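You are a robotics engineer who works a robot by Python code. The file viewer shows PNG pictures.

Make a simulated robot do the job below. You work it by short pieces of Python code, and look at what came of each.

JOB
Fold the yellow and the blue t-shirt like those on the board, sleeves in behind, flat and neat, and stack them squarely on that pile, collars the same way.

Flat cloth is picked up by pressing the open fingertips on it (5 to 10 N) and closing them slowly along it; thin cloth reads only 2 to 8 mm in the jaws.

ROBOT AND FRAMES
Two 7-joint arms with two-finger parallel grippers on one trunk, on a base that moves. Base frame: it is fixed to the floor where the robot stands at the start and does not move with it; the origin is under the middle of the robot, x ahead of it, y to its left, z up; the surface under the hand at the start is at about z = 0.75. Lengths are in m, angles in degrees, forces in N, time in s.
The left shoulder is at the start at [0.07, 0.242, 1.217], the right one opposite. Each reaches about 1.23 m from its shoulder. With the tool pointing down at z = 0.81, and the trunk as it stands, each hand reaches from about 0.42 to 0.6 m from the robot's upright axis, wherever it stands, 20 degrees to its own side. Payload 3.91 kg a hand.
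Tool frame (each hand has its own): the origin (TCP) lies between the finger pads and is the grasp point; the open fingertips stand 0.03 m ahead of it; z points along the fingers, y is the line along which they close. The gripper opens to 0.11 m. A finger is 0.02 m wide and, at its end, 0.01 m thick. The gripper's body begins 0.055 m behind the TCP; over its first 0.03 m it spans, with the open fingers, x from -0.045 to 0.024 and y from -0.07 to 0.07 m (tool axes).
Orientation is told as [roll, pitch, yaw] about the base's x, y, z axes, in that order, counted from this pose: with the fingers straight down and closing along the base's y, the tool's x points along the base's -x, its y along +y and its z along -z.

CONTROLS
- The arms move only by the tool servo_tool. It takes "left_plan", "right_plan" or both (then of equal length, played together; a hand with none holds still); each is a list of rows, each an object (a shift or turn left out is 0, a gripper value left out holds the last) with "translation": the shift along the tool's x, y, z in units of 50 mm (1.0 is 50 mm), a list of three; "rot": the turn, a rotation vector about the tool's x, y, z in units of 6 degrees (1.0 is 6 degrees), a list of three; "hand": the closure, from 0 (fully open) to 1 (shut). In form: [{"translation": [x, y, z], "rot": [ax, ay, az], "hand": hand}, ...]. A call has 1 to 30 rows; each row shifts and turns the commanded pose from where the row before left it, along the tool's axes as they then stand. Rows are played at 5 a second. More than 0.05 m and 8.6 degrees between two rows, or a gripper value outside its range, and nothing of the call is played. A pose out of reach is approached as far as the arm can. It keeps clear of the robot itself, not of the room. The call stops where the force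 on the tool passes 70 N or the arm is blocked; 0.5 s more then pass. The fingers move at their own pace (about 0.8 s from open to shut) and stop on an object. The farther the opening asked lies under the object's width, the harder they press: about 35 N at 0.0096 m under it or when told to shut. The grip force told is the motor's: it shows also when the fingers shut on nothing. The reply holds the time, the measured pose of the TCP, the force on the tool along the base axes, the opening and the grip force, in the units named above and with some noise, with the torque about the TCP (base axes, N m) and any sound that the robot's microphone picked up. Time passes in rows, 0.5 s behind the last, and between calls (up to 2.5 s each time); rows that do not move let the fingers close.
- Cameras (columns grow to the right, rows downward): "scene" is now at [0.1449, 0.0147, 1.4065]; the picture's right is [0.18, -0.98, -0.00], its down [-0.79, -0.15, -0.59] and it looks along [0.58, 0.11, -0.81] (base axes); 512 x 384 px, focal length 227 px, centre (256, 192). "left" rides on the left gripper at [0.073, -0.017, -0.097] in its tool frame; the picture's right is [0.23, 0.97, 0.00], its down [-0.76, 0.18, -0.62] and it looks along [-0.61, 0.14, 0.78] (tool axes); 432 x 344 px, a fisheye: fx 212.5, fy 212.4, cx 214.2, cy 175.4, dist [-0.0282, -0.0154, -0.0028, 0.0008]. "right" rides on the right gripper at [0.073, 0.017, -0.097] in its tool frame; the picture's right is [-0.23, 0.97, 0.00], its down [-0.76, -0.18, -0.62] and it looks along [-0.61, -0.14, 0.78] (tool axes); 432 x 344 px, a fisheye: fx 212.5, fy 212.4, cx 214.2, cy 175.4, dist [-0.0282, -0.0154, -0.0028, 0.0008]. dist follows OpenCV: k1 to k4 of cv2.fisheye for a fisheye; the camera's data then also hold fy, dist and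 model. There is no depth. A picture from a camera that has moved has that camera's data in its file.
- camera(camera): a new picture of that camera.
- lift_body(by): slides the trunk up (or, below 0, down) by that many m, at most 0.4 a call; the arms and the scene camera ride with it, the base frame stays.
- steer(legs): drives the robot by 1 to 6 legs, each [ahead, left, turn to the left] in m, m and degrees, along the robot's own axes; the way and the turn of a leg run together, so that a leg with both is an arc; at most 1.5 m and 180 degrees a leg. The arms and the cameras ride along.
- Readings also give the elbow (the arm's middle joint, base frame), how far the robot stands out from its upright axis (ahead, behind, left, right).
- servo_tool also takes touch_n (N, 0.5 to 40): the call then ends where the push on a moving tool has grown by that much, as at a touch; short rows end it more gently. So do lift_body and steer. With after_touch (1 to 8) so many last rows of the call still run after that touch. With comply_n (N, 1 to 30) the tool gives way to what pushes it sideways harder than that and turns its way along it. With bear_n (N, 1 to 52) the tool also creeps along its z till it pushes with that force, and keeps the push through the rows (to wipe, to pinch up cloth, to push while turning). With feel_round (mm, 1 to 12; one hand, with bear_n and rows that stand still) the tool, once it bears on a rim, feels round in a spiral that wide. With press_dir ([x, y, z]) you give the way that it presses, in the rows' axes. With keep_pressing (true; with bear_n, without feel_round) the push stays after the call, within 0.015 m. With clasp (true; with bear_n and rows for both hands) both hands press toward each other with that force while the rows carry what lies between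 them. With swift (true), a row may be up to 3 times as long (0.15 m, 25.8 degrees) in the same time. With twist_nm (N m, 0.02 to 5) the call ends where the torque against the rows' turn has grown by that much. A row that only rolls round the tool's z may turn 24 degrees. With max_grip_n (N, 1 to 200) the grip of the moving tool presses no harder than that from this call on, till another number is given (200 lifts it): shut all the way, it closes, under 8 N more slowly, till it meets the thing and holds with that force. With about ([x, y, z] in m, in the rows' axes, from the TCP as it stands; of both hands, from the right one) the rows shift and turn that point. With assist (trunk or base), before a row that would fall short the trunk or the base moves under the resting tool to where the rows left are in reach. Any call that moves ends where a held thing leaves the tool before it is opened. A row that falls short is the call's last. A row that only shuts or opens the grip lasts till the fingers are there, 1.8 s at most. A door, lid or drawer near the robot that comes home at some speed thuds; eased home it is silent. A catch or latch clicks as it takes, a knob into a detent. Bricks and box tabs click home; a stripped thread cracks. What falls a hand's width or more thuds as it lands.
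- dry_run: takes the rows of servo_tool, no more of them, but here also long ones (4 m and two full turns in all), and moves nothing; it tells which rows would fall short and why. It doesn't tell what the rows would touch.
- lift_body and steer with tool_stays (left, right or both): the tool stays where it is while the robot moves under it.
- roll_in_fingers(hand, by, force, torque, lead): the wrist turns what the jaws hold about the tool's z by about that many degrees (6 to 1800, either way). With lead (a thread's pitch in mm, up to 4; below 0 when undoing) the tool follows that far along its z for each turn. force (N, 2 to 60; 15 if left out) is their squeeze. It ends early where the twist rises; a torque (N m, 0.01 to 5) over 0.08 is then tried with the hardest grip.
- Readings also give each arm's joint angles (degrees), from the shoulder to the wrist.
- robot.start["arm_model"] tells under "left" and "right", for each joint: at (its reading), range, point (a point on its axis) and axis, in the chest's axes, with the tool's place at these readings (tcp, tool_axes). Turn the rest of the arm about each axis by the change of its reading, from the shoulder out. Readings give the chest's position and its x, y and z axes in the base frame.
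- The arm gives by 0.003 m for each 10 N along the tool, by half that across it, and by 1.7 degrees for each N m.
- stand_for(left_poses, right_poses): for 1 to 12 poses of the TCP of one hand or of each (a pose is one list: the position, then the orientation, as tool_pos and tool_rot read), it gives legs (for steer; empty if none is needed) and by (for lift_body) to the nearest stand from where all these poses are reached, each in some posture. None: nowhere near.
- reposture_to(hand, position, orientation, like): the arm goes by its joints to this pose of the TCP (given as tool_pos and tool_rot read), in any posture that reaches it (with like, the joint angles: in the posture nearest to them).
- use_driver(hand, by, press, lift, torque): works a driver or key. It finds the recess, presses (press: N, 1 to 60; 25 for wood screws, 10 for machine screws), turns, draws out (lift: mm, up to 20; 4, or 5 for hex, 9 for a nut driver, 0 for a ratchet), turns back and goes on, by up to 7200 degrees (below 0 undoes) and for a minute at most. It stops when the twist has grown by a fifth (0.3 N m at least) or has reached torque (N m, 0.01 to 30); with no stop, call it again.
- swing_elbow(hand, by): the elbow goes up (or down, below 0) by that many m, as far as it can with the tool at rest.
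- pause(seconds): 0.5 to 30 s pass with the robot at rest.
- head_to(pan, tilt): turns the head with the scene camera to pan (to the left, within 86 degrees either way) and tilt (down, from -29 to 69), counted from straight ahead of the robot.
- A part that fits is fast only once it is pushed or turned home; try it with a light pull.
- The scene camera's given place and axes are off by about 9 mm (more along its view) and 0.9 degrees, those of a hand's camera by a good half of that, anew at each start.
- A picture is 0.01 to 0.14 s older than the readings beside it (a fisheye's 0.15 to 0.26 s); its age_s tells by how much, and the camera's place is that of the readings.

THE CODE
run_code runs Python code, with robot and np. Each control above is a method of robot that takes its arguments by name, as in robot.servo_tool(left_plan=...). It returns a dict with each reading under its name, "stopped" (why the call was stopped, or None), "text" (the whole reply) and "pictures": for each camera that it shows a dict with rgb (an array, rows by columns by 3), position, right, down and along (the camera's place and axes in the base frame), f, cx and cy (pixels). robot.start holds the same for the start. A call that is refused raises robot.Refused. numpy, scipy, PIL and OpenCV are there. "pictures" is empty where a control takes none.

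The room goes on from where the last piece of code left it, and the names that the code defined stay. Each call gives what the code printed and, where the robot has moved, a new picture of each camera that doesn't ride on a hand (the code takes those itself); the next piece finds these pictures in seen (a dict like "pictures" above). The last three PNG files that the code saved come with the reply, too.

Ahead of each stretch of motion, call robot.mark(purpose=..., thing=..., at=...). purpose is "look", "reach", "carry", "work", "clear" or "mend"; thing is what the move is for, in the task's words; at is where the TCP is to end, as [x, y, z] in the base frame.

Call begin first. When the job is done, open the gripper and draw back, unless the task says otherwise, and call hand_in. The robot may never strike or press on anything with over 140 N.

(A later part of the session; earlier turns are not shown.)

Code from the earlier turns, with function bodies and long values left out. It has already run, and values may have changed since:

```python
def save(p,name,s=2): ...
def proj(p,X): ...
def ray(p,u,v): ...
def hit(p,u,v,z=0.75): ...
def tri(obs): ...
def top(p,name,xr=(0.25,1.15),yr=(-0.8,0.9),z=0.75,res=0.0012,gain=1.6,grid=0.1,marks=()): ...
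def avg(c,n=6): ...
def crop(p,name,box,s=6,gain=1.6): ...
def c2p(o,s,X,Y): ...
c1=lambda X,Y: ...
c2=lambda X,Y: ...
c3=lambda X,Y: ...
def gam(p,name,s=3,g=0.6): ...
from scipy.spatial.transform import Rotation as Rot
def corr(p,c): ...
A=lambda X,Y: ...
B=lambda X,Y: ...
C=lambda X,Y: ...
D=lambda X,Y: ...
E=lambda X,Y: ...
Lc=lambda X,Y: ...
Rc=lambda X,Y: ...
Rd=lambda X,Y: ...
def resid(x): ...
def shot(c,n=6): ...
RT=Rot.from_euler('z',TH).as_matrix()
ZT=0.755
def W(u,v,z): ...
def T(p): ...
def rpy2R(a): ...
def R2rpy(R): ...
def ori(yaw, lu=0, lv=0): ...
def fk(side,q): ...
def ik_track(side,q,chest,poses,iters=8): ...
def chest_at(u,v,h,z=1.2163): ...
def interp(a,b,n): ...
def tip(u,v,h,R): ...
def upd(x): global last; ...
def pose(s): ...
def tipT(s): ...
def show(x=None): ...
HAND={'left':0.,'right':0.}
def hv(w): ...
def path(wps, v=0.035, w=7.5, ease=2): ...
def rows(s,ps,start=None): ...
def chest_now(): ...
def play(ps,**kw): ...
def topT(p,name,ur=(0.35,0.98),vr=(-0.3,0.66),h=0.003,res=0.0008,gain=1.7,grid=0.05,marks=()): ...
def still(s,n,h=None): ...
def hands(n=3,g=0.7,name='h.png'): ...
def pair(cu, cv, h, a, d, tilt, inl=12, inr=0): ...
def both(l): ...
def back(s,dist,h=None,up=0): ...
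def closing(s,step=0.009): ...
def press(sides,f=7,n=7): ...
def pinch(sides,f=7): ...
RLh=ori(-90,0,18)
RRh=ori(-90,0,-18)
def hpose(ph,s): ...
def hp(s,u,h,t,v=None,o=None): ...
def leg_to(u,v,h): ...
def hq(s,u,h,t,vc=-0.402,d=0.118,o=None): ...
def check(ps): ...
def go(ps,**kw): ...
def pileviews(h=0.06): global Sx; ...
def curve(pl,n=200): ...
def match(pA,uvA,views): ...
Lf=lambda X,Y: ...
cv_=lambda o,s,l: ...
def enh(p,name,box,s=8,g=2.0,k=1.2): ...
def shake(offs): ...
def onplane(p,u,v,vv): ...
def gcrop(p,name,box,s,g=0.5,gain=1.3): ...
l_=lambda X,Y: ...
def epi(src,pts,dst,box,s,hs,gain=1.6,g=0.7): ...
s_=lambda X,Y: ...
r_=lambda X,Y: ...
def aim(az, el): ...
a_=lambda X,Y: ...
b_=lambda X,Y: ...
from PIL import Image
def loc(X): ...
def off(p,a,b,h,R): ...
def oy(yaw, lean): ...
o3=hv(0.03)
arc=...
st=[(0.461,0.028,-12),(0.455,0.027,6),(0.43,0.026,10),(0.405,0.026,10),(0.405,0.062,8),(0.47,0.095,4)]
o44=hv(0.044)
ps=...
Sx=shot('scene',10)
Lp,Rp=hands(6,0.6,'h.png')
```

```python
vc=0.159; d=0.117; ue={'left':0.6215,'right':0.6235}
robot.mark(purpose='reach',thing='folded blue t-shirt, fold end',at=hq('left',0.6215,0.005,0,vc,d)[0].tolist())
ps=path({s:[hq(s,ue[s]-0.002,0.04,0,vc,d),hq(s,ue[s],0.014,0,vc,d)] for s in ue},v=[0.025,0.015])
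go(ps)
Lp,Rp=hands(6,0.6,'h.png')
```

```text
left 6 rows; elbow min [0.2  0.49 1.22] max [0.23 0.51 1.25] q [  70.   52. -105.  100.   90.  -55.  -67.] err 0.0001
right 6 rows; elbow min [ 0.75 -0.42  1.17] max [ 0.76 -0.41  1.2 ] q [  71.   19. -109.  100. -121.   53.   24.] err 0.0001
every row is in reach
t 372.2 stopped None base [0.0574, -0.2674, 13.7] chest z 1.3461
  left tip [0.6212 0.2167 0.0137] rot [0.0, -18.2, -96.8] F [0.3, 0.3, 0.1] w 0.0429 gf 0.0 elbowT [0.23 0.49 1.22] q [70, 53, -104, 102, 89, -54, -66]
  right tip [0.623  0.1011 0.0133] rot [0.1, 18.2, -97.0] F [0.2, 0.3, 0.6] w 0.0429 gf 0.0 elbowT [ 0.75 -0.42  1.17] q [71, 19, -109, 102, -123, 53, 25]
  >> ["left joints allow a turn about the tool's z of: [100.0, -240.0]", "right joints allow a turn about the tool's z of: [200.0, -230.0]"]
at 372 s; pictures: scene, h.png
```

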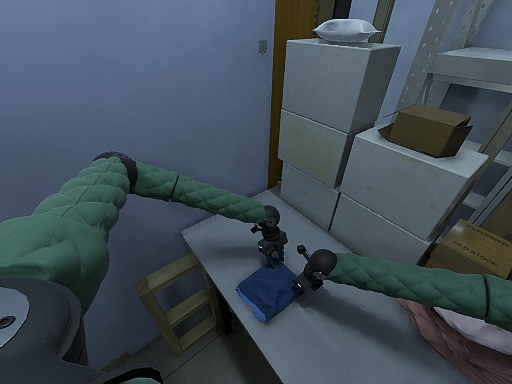

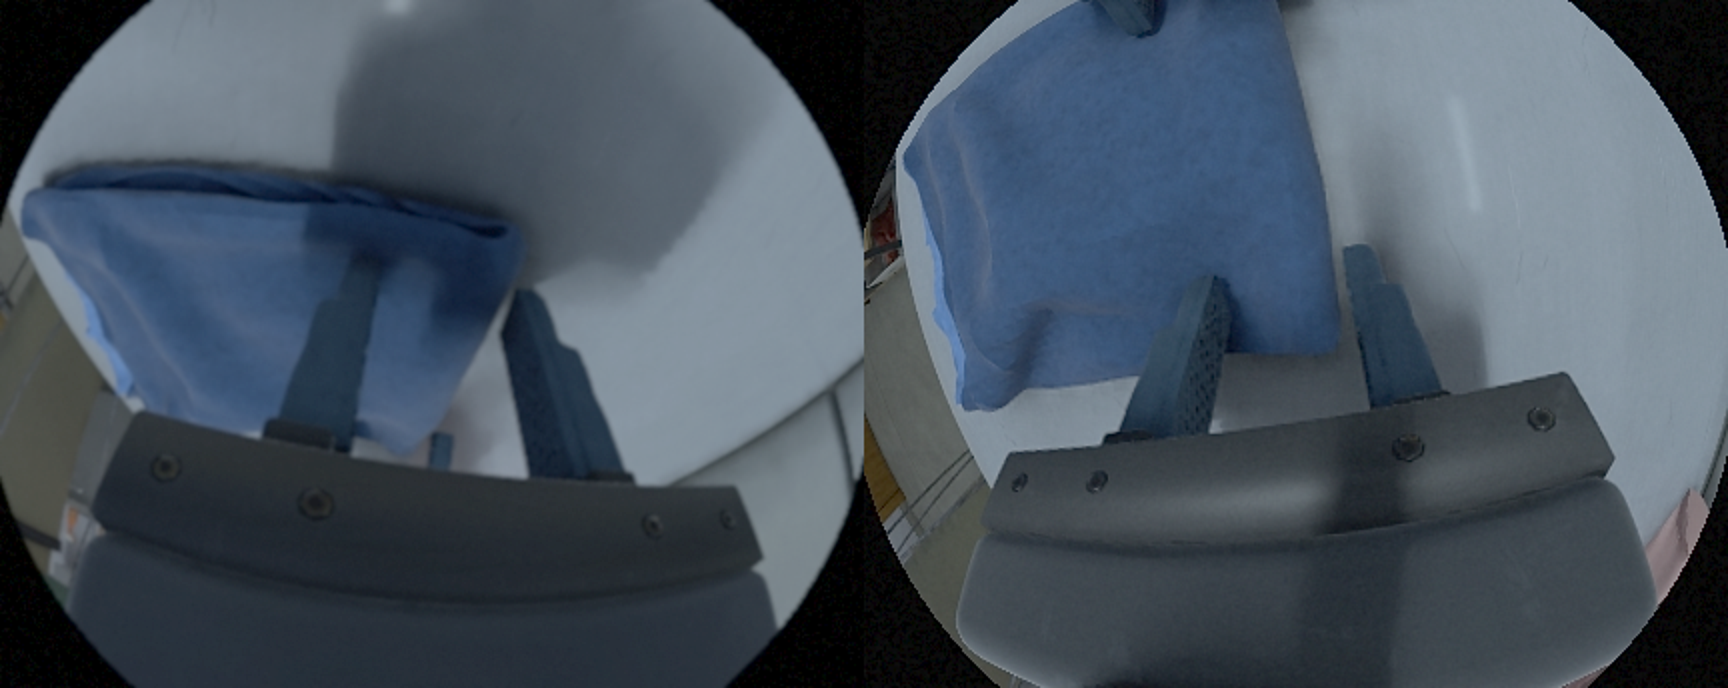

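```python
press(['left','right'],7); pinch(['left','right'],7)
Sx=shot('scene',10); gcrop(Sx,'c.png',(210,220,340,340),7,0.6,1.5)
Lp,Rp=hands(6,0.6,'h.png')
```

```text
t 375.1 stopped None base [0.0574, -0.2674, 13.7] chest z 1.3462
  left tip [0.6214 0.2137 0.0056] rot [-0.3, -18.1, -96.8] F [0.0, 2.1, 6.3] w 0.0432 gf 0.3 elbowT [0.23 0.49 1.21] q [70, 53, -104, 101, 88, -54, -66]
  right tip [0.6229 0.1037 0.006 ] rot [0.0, 18.1, -96.9] F [1.0, -1.6, 6.8] w 0.0429 gf 0.1 elbowT [ 0.75 -0.41  1.16] q [71, 18, -109, 101, -122, 53, 25]
  >> ["left joints allow a turn about the tool's z of: [100.0, -240.0]", "right joints allow a turn about the tool's z of: [200.0, -230.0]"]
t 381.9 stopped None base [0.0575, -0.2674, 13.7] chest z 1.3462
  left tip [0.6216 0.2134 0.0054] rot [-0.1, -18.1, -96.9] F [0.1, 0.7, 7.5] w 0.0079 gf 25.8 elbowT [0.23 0.49 1.21] q [70, 53, -104, 101, 88, -54, -66]
  right tip [0.6233 0.1045 0.0064] rot [0.0, 17.9, -97.1] F [-0.4, -0.6, 7.7] w 0.0076 gf 30.6 elbowT [ 0.75 -0.41  1.16] q [71, 18, -109, 100, -122, 53, 25]
  >> ["left joints allow a turn about the tool's z of: [100.0, -240.0]", "right joints allow a turn about the tool's z of: [200.0, -230.0]"]
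at 384 s; pictures: scene, c.png, h.png
```

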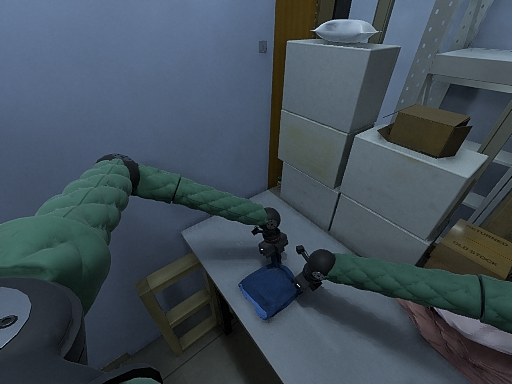

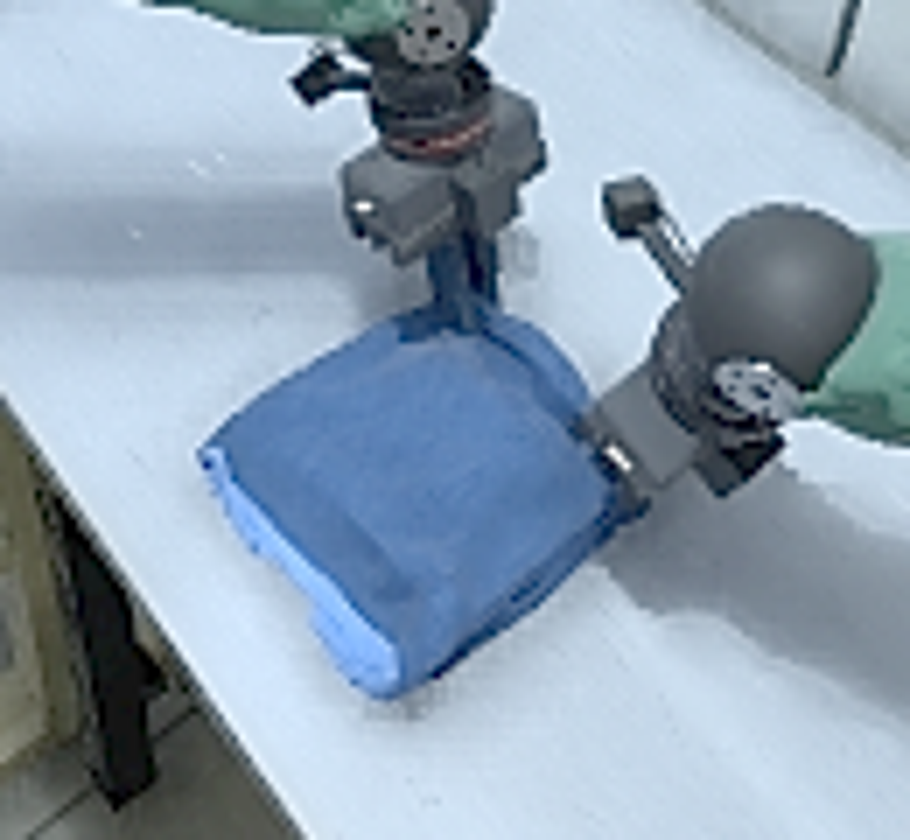

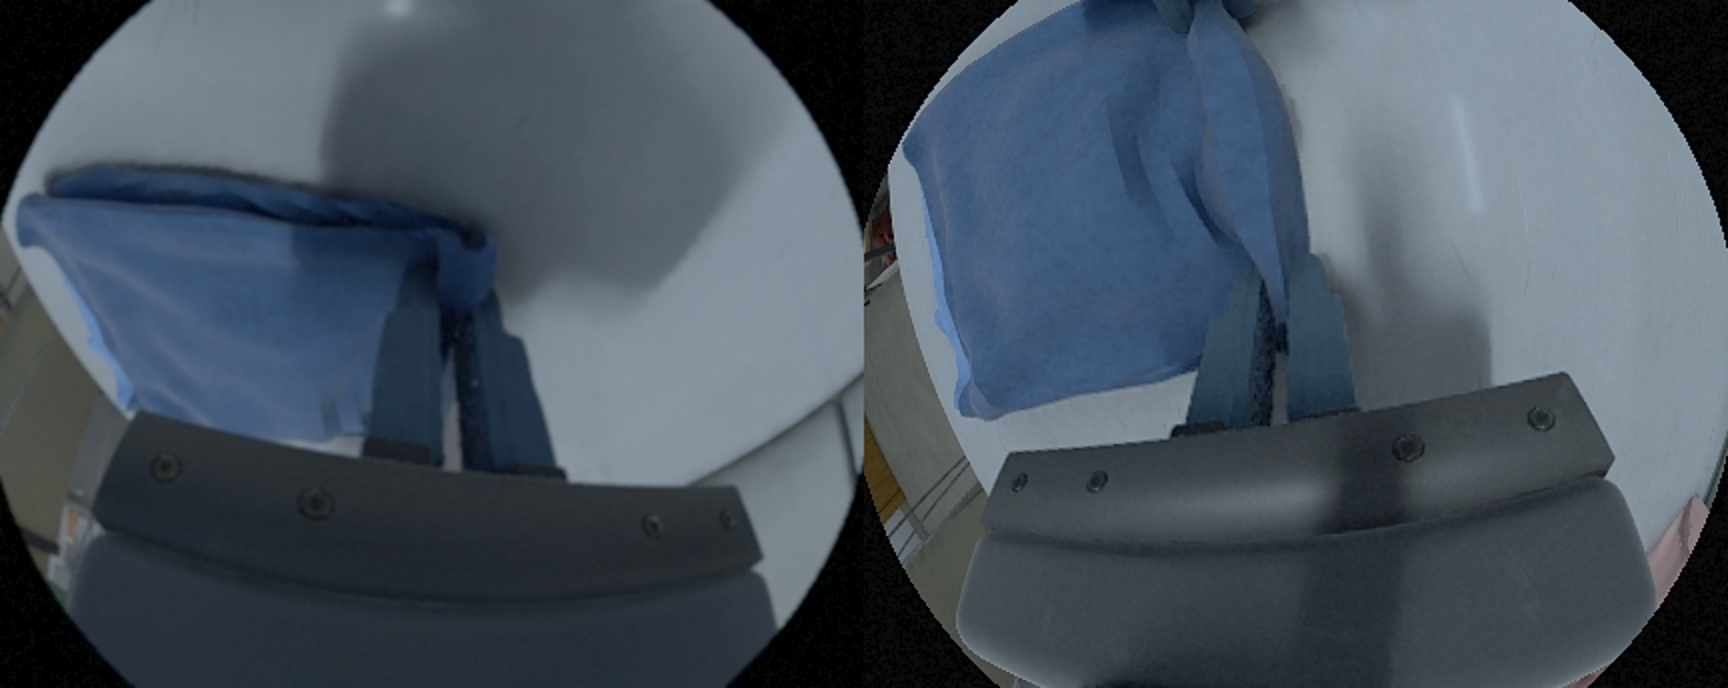

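```python
vc=0.159; d=0.112
lf=[(0.622,0.035),(0.612,0.11),(0.602,0.19),(0.605,0.26),(0.62,0.315)]
ps=path({s:[hq(s,u,h,0,vc,d) for u,h in lf] for s in ue},v=[0.018,0.03,0.03,0.03,0.03])
robot.mark(purpose='carry',thing='folded blue t-shirt',at=hq('left',0.443,0.096,-25)[0].tolist())
go(ps)
Sx=shot('scene',10); gcrop(Sx,'c.png',(210,150,360,300),6,0.6,1.5)
Lp,Rp=hands(6,0.6,'h.png')
```

```text
left 14 rows; elbow min [0.18 0.49 1.21] max [0.23 0.52 1.33] q [ 88.  60. -96. 114. 102. -75. -60.] err 0.0001
right 14 rows; elbow min [ 0.75 -0.44  1.16] max [ 0.78 -0.41  1.34] q [  89.   22.  -97.  114. -101.   67.   25.] err 0.0002
every row is in reach
t 386.9 stopped None base [0.0574, -0.2674, 13.8] chest z 1.3467
  left tip [0.6197 0.2151 0.3125] rot [0.0, -18.1, -96.9] F [0.0, -1.2, -0.5] w 0.0076 gf 23.7 elbowT [0.18 0.52 1.34] q [88, 61, -95, 116, 101, -74, -59]
  right tip [0.6204 0.1017 0.3126] rot [0.2, 18.2, -97.0] F [0.3, 1.0, -0.1] w 0.0073 gf 30.4 elbowT [ 0.78 -0.44  1.33] q [89, 23, -96, 116, -103, 68, 27]
  >> ["left joints allow a turn about the tool's z of: [110.0, -230.0]", "right joints allow a turn about the tool's z of: [150.0, -200.0]"]
at 388 s; pictures: scene, c.png, h.png
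```

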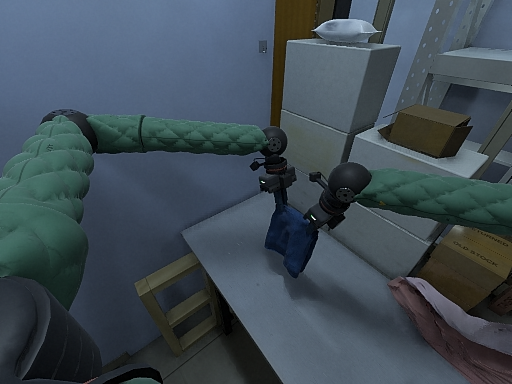

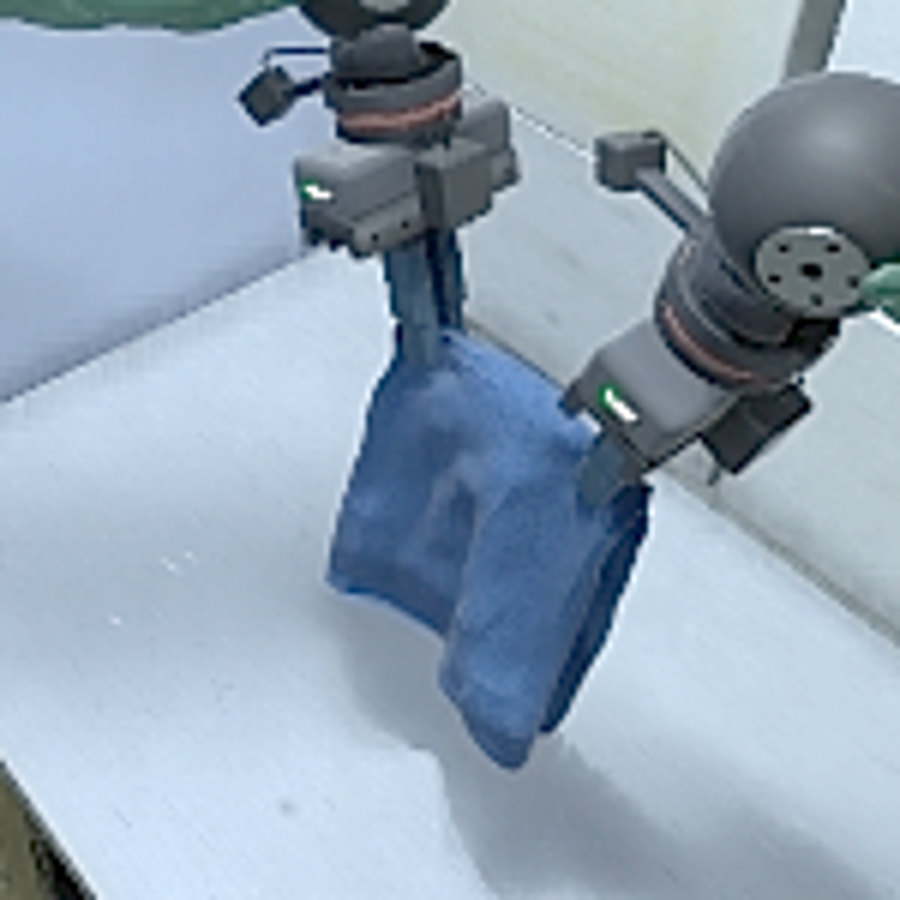

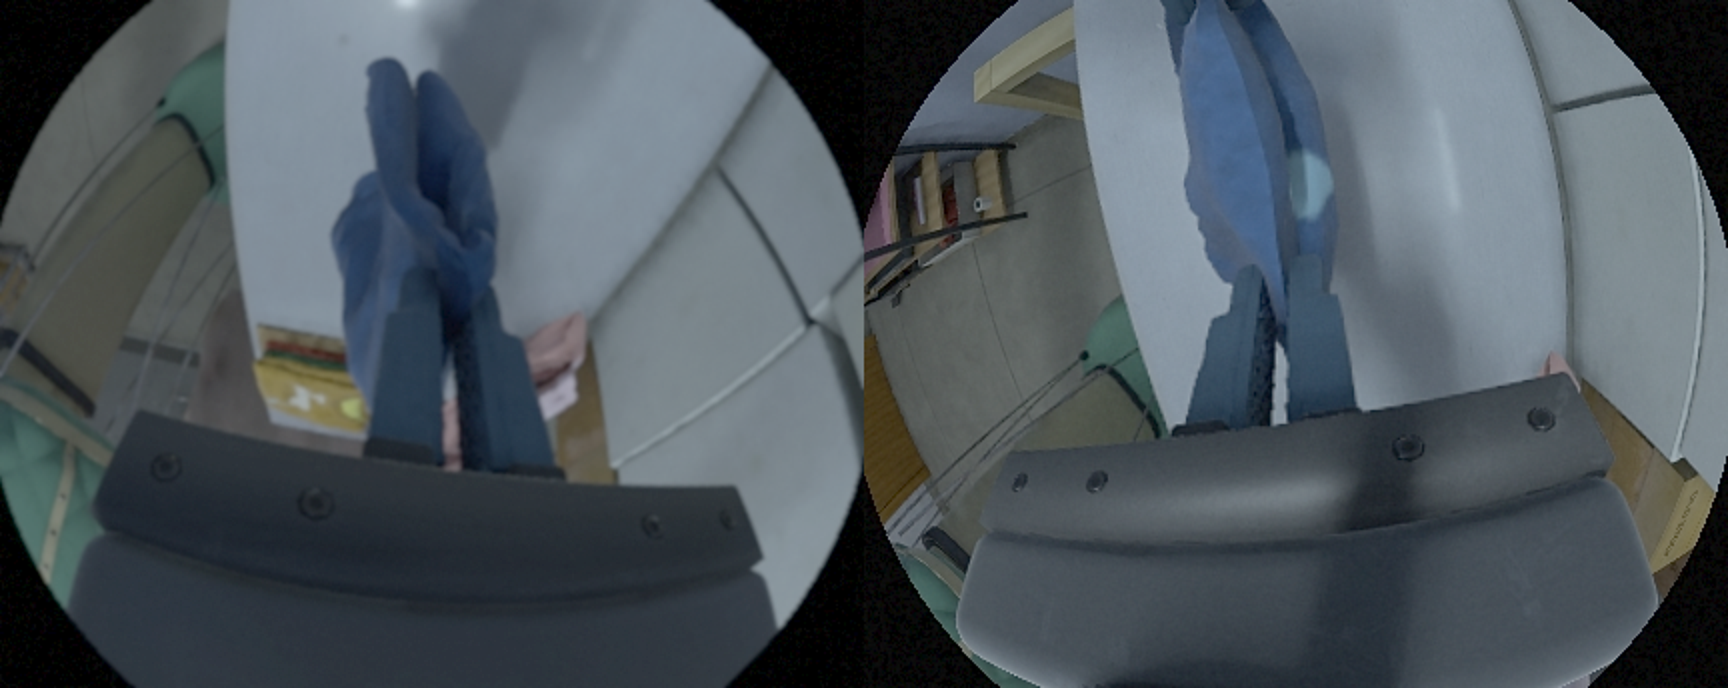

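```python
upd(robot.steer(legs=[leg_to(-0.02,-0.30,0)])); show()
upd(robot.head_to(pan=-6,tilt=50))
Sx=shot('scene',12)
Image.fromarray(np.clip(Sx['rgb']*1.4,0,255).astype(np.uint8)).resize((1024,768),Image.LANCZOS).save('s.png')
topT(Sx,'t.png',(0.37,0.70),(-0.54,-0.27),h=0.07,res=0.0004,grid=0.025,gain=1.6);
```

```text
t 389.8 stopped None base [-0.0628, -0.2947, -7.1] chest z 1.3468
  left tip [ 0.6424 -0.0492  0.3133] rot [0.0, -18.0, -117.8] F [-0.5, -0.9, -0.2] w 0.0073 gf 23.4 elbowT [0.34 0.4  1.34] q [88, 61, -95, 116, 101, -74, -59]
  right tip [ 0.6024 -0.1552  0.3126] rot [0.0, 18.2, -117.8] F [0.7, 0.7, 0.0] w 0.0073 gf 30.0 elbowT [ 0.56 -0.72  1.33] q [89, 23, -96, 116, -102, 68, 26]
at 391 s; pictures: scene, s.png, t.png
```

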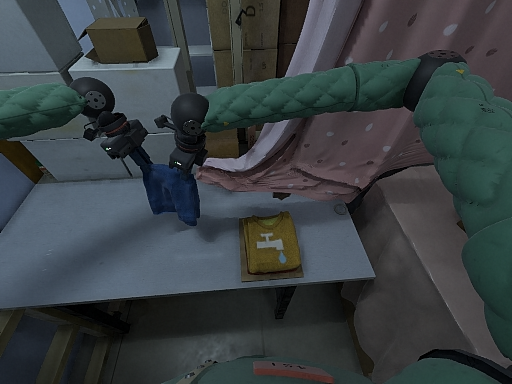

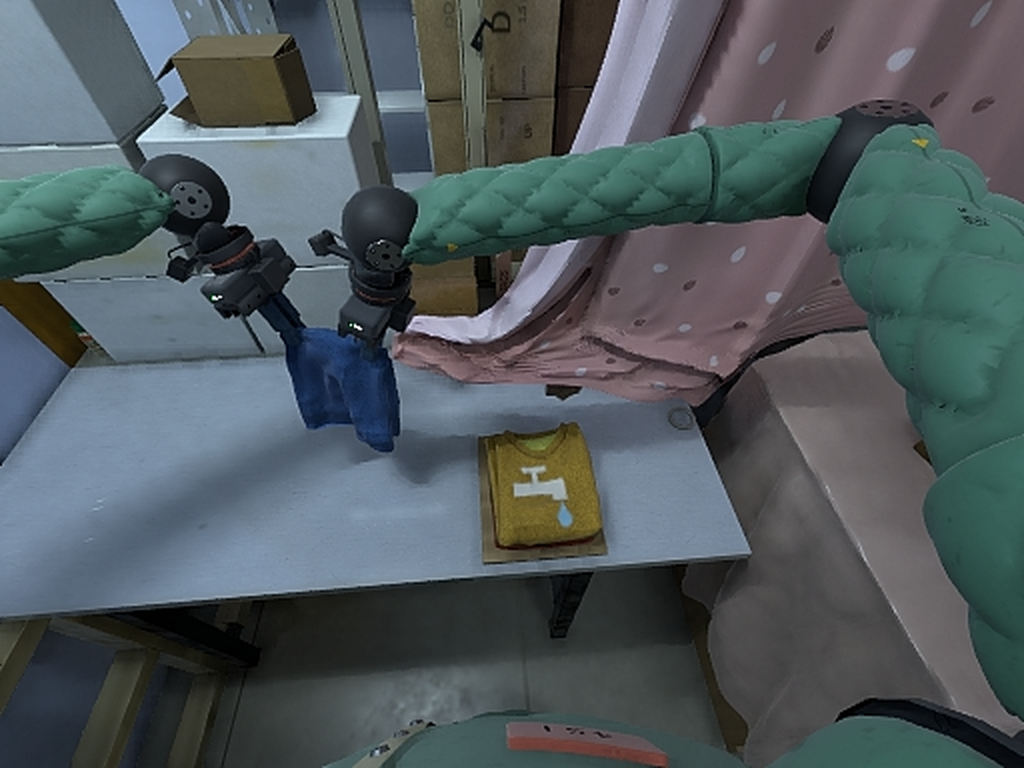

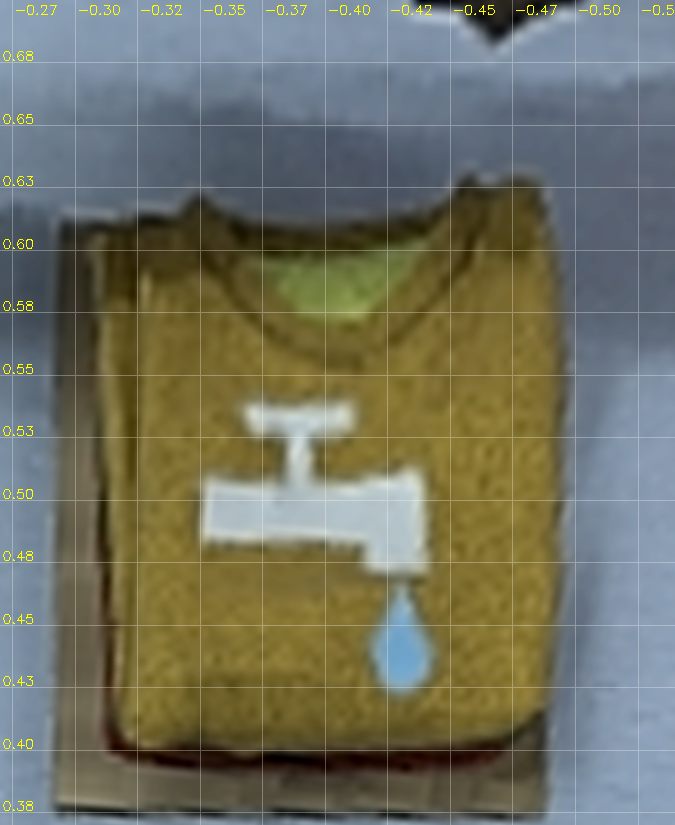

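```python
vc=-0.402; d=0.1085
def hy(s,cu,cv,h,yaw,d):
    Ra=RT@Rot.from_euler('z',yaw,degrees=True).as_matrix()@RT.T; e=np.array([-np.sin(np.radians(yaw)),np.cos(np.radians(yaw))])*d/2*(1 if s=='left' else -1)
    return tip(cu+e[0],cv+e[1],h,Ra@{'left':RLh,'right':RRh}[s])
ps=path({s:[hy(s,0.66,-0.26,0.312,-9,0.110),hy(s,0.68,vc,0.295,0,d)] for s in ue},v=0.03)
go(ps)
Sx=shot('scene',12); gcrop(Sx,'c.png',(200,120,340,290),6,0.6,1.5)
Lp,Rp=hands(6,0.6,'h.png')
```

```text
left 13 rows; elbow min [0.35 0.19 1.32] max [0.53 0.39 1.33] q [ 88.  31. -97. 107.  90. -66. -15.] err 0.0001
right 13 rows; elbow min [ 0.41 -0.94  1.33] max [ 0.56 -0.72  1.33] q [ 87.  52. -96. 113. -86.  67. -31.] err 0.0001
every row is in reach
t 395.2 stopped None base [-0.0627, -0.2946, -7.1] chest z 1.3451
  left tip [ 0.6802 -0.3486  0.295 ] rot [0.2, -17.8, -97.1] F [0.1, -0.1, -0.5] w 0.0073 gf 22.5 elbowT [0.52 0.2  1.33] q [88, 32, -97, 110, 90, -66, -13]
  right tip [ 0.6792 -0.4577  0.2957] rot [0.1, 18.1, -97.1] F [-0.1, 0.0, -0.1] w 0.0073 gf 29.4 elbowT [ 0.41 -0.95  1.33] q [88, 52, -96, 115, -86, 67, -29]
  >> ["left joints allow a turn about the tool's z of: [150.0, -180.0]", "right joints allow a turn about the tool's z of: [200.0, -140.0]"]
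at 396 s; pictures: scene, c.png, h.png
```

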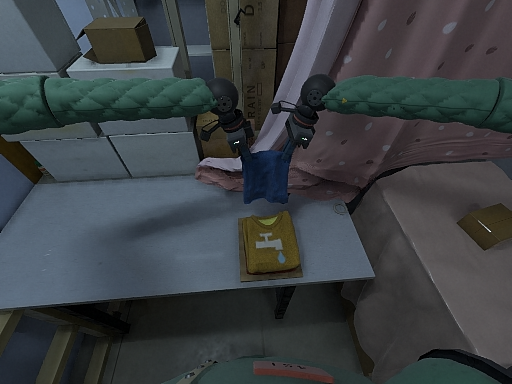

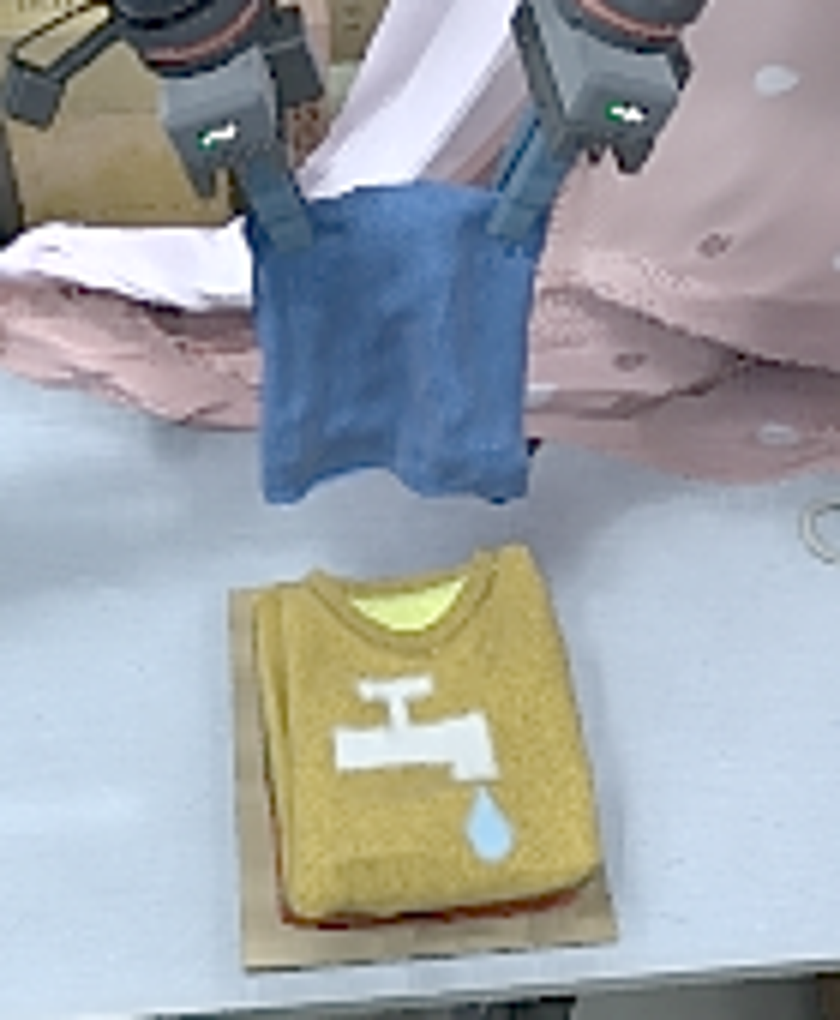

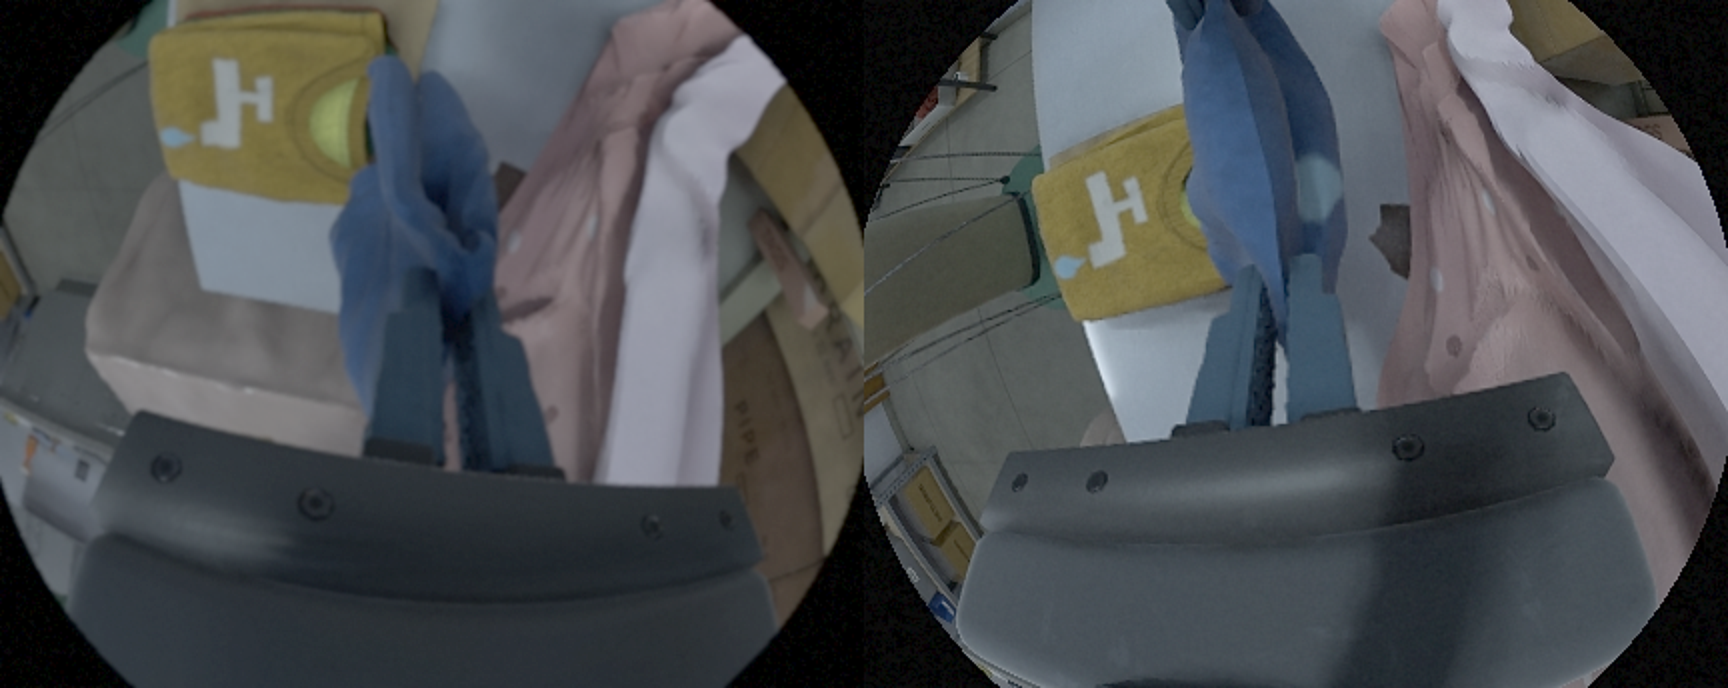

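```python
O=((200,120),6)
for n,a,b in [('hem left',(274,502),(385,57)),('hem right',(520,497),(333,228)),('y collar R',(480,552),(362,165)),('y drop tip',(486,790),(195,137)),('y tap L',(336,768),(213,60)),('y handle L',(360,685),(272,78)),('y near R',(600,875),(163,175)),('y near L',(297,918),(152,35))]:
    X,e=tri([(Sx,*c2p(*O,*a)),(Lp,b[0]/2,b[1]/2)]); print(n,(T(X)-[0,0,ZT]).round(3),e)
gcrop(Lp,'a.png',(60,0,280,230),4,0.6,1.6)
```

```text
hem left [ 0.633 -0.325  0.127] [array([-0.4,  0.2]), array([0.2, 1.1])]
hem right [ 0.615 -0.471  0.136] [array([-0.4,  0.5]), array([0.5, 1.3])]
y collar R [ 0.625 -0.453  0.067] [array([-0.8,  0.7]), array([0.6, 2. ])]
y drop tip [ 0.461 -0.431  0.075] [array([-0.2,  0.2]), array([0.1, 0.4])]
y tap L [ 0.483 -0.35   0.074] [array([ 0.1, -0. ]), array([-0. , -0.2])]
y handle L [ 0.537 -0.37   0.069] [array([ 0.1, -0. ]), array([-0. , -0.2])]
y near R [ 0.409 -0.485  0.068] [array([-0.5,  0.4]), array([0.3, 0.8])]
y near L [ 0.405 -0.321  0.058] [array([-0.1,  0.1]), array([0. , 0.1])]
at 396 s; pictures: a.png
```

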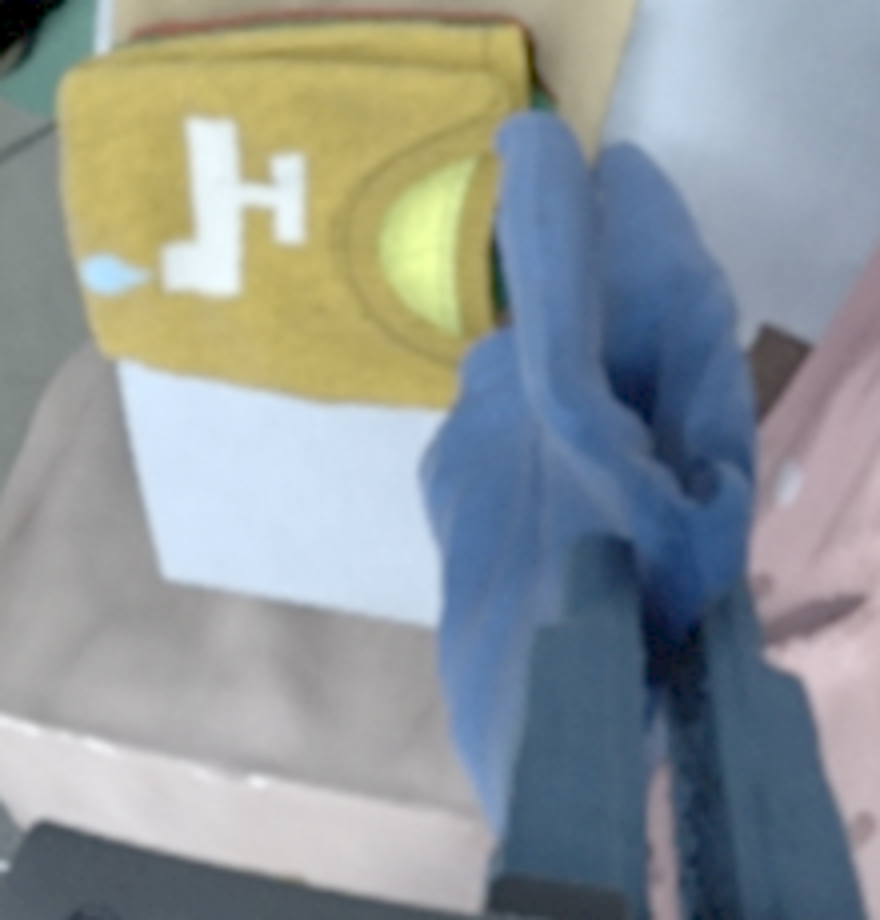

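```python
vc=-0.402; d=0.1085
lay=[(0.69,0.255,-14),(0.662,0.232,-18),(0.605,0.220,-20),(0.558,0.198,-21)]
ps=path({s:[hq(s,u,h,t,vc,d) for u,h,t in lay] for s in ue},v=0.018,w=5)
go(ps)
Sx=shot('scene',12); gcrop(Sx,'c.png',(200,140,340,300),6,0.6,1.5)
Lp,Rp=hands(6,0.6,'h.png')
```

```text
left 14 rows; elbow min [0.51 0.19 1.26] max [0.53 0.21 1.32] q [  80.   34. -105.  128.   46.  -65.   12.] err 0.0001
right 14 rows; elbow min [ 0.35 -0.99  1.27] max [ 0.41 -0.95  1.32] q [  77.   59. -103.  134. -131.   56.   -8.] err 0.0001
every row is in reach
t 398.7 stopped None base [-0.0627, -0.2945, -7.1] chest z 1.3473
  left tip [ 0.5581 -0.3478  0.1977] rot [21.7, -16.7, -103.6] F [0.0, -0.4, -0.5] w 0.0073 gf 23.5 elbowT [0.51 0.21 1.26] q [80, 34, -105, 129, 45, -66, 12]
  right tip [ 0.5585 -0.4564  0.1977] rot [21.6, 16.8, -90.5] F [0.2, 0.3, 0.3] w 0.0073 gf 29.2 elbowT [ 0.34 -0.99  1.27] q [76, 59, -102, 135, -131, 57, -8]
  >> ["left joints allow a turn about the tool's z of: [230.0, -230.0]", "right joints allow a turn about the tool's z of: [250.0, -190.0]"]
at 399 s; pictures: scene, c.png, h.png
```

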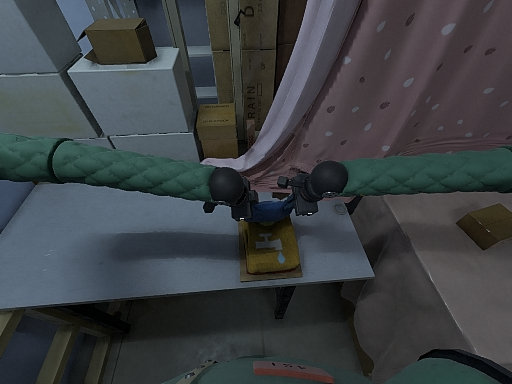

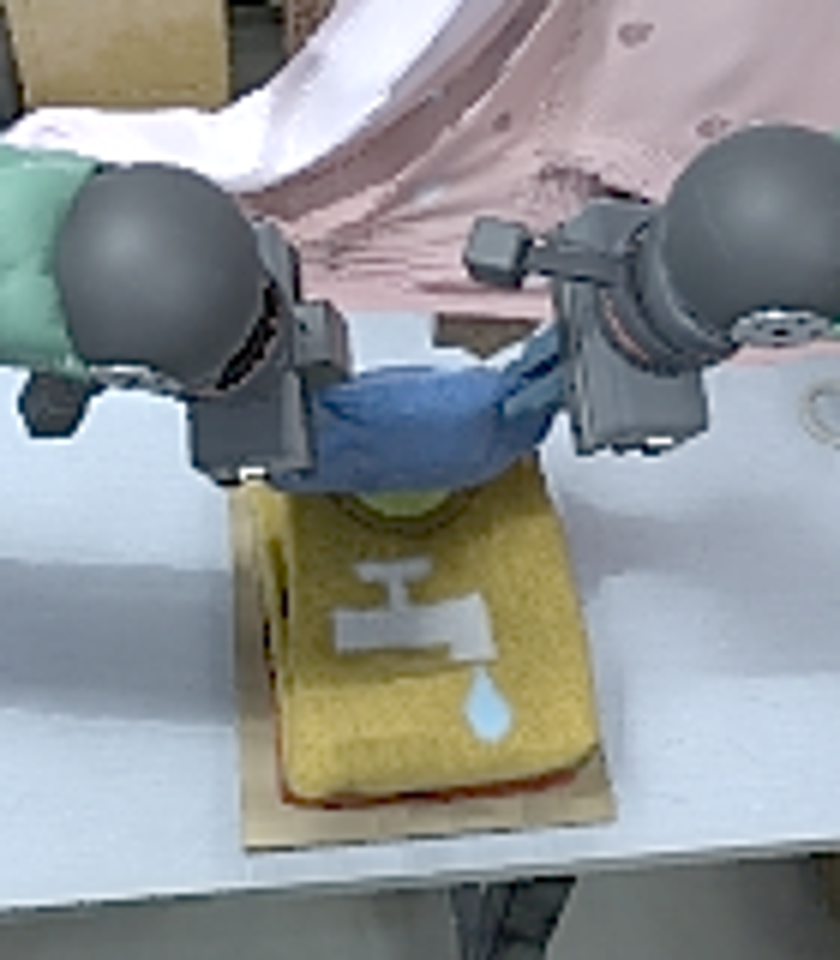

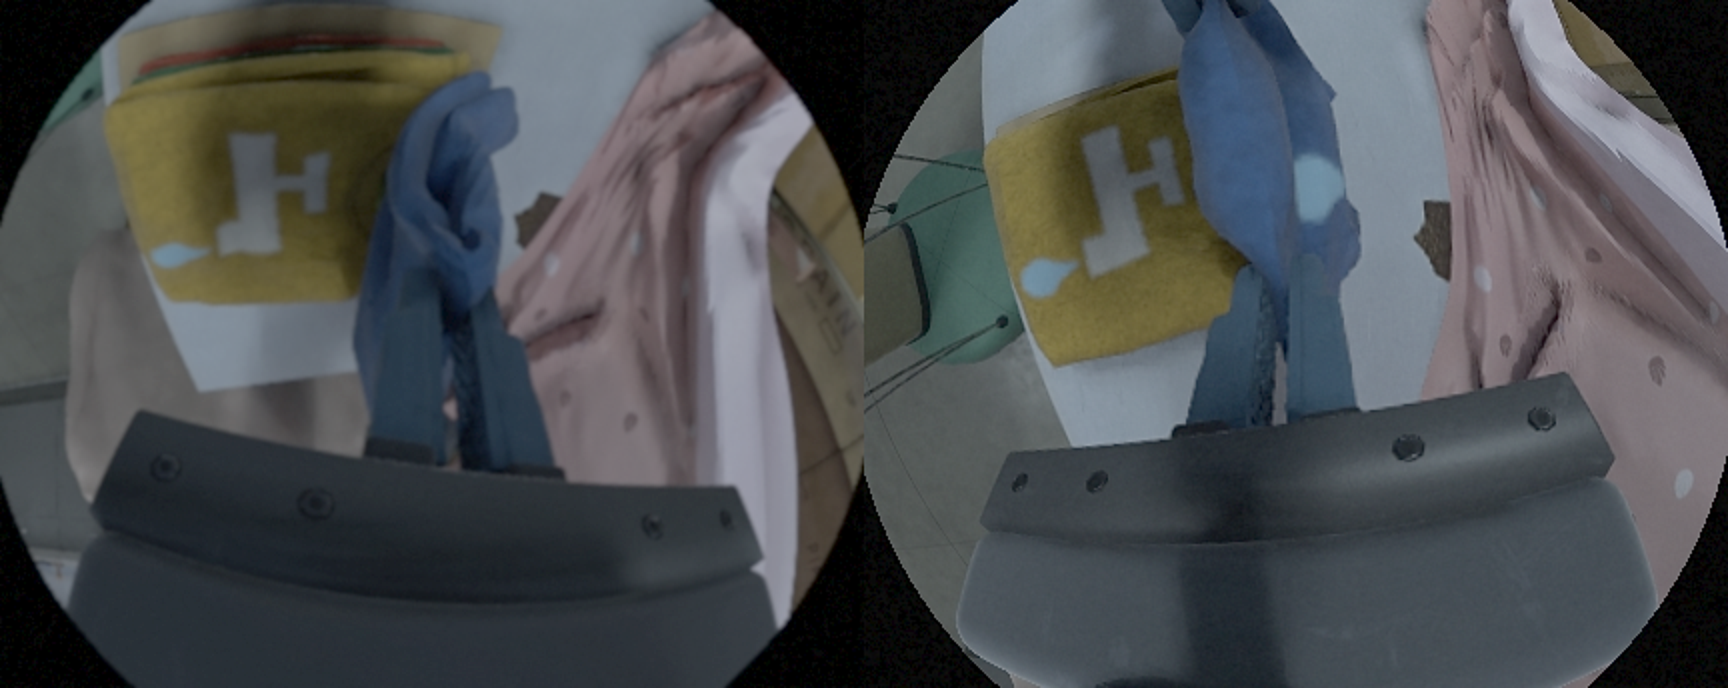

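```python
lay=[(0.506,0.157,-21),(0.470,0.121,-21),(0.451,0.098,-21)]
ps=path({s:[hq(s,u,h,t,vc,0.110) for u,h,t in lay] for s in ue},v=0.016,w=5)
go(ps)
Sx=shot('scene',12); gcrop(Sx,'c.png',(200,160,340,320),6,0.6,1.5)
Lp,Rp=hands(6,0.6,'h.png')
Image.fromarray(np.hstack([topT(p,None,(0.37,0.70),(-0.54,-0.27),h=0.09,res=0.0005,grid=0.025) for p in (Lp,Rp,Sx)])).save('t2.png')
```

```text
left 12 rows; elbow min [0.49 0.2  1.16] max [0.51 0.21 1.25] q [  69.   32. -111.  132.   28.  -69.   21.] err 0.0001
right 12 rows; elbow min [ 0.31 -1.    1.2 ] max [ 0.34 -0.99  1.26] q [  63.   60. -107.  138. -152.   56.    1.] err 0.0002
every row is in reach
t 401.8 stopped None base [-0.0627, -0.2945, -7.1] chest z 1.3467
  left tip [ 0.451  -0.3475  0.0981] rot [22.1, -17.1, -103.7] F [0.3, -0.3, -0.2] w 0.0073 gf 23.0 elbowT [0.48 0.2  1.16] q [68, 32, -111, 133, 27, -70, 21]
  right tip [ 0.4514 -0.4574  0.097 ] rot [22.4, 16.8, -89.9] F [0.5, 0.2, 0.4] w 0.0073 gf 29.5 elbowT [ 0.31 -1.    1.2 ] q [63, 60, -108, 139, -154, 57, 2]
  >> ["left joints allow a turn about the tool's z of: [240.0, -240.0]", "right joints allow a turn about the tool's z of: [260.0, -200.0]"]
at 402 s; pictures: scene, c.png, h.png, t2.png
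```

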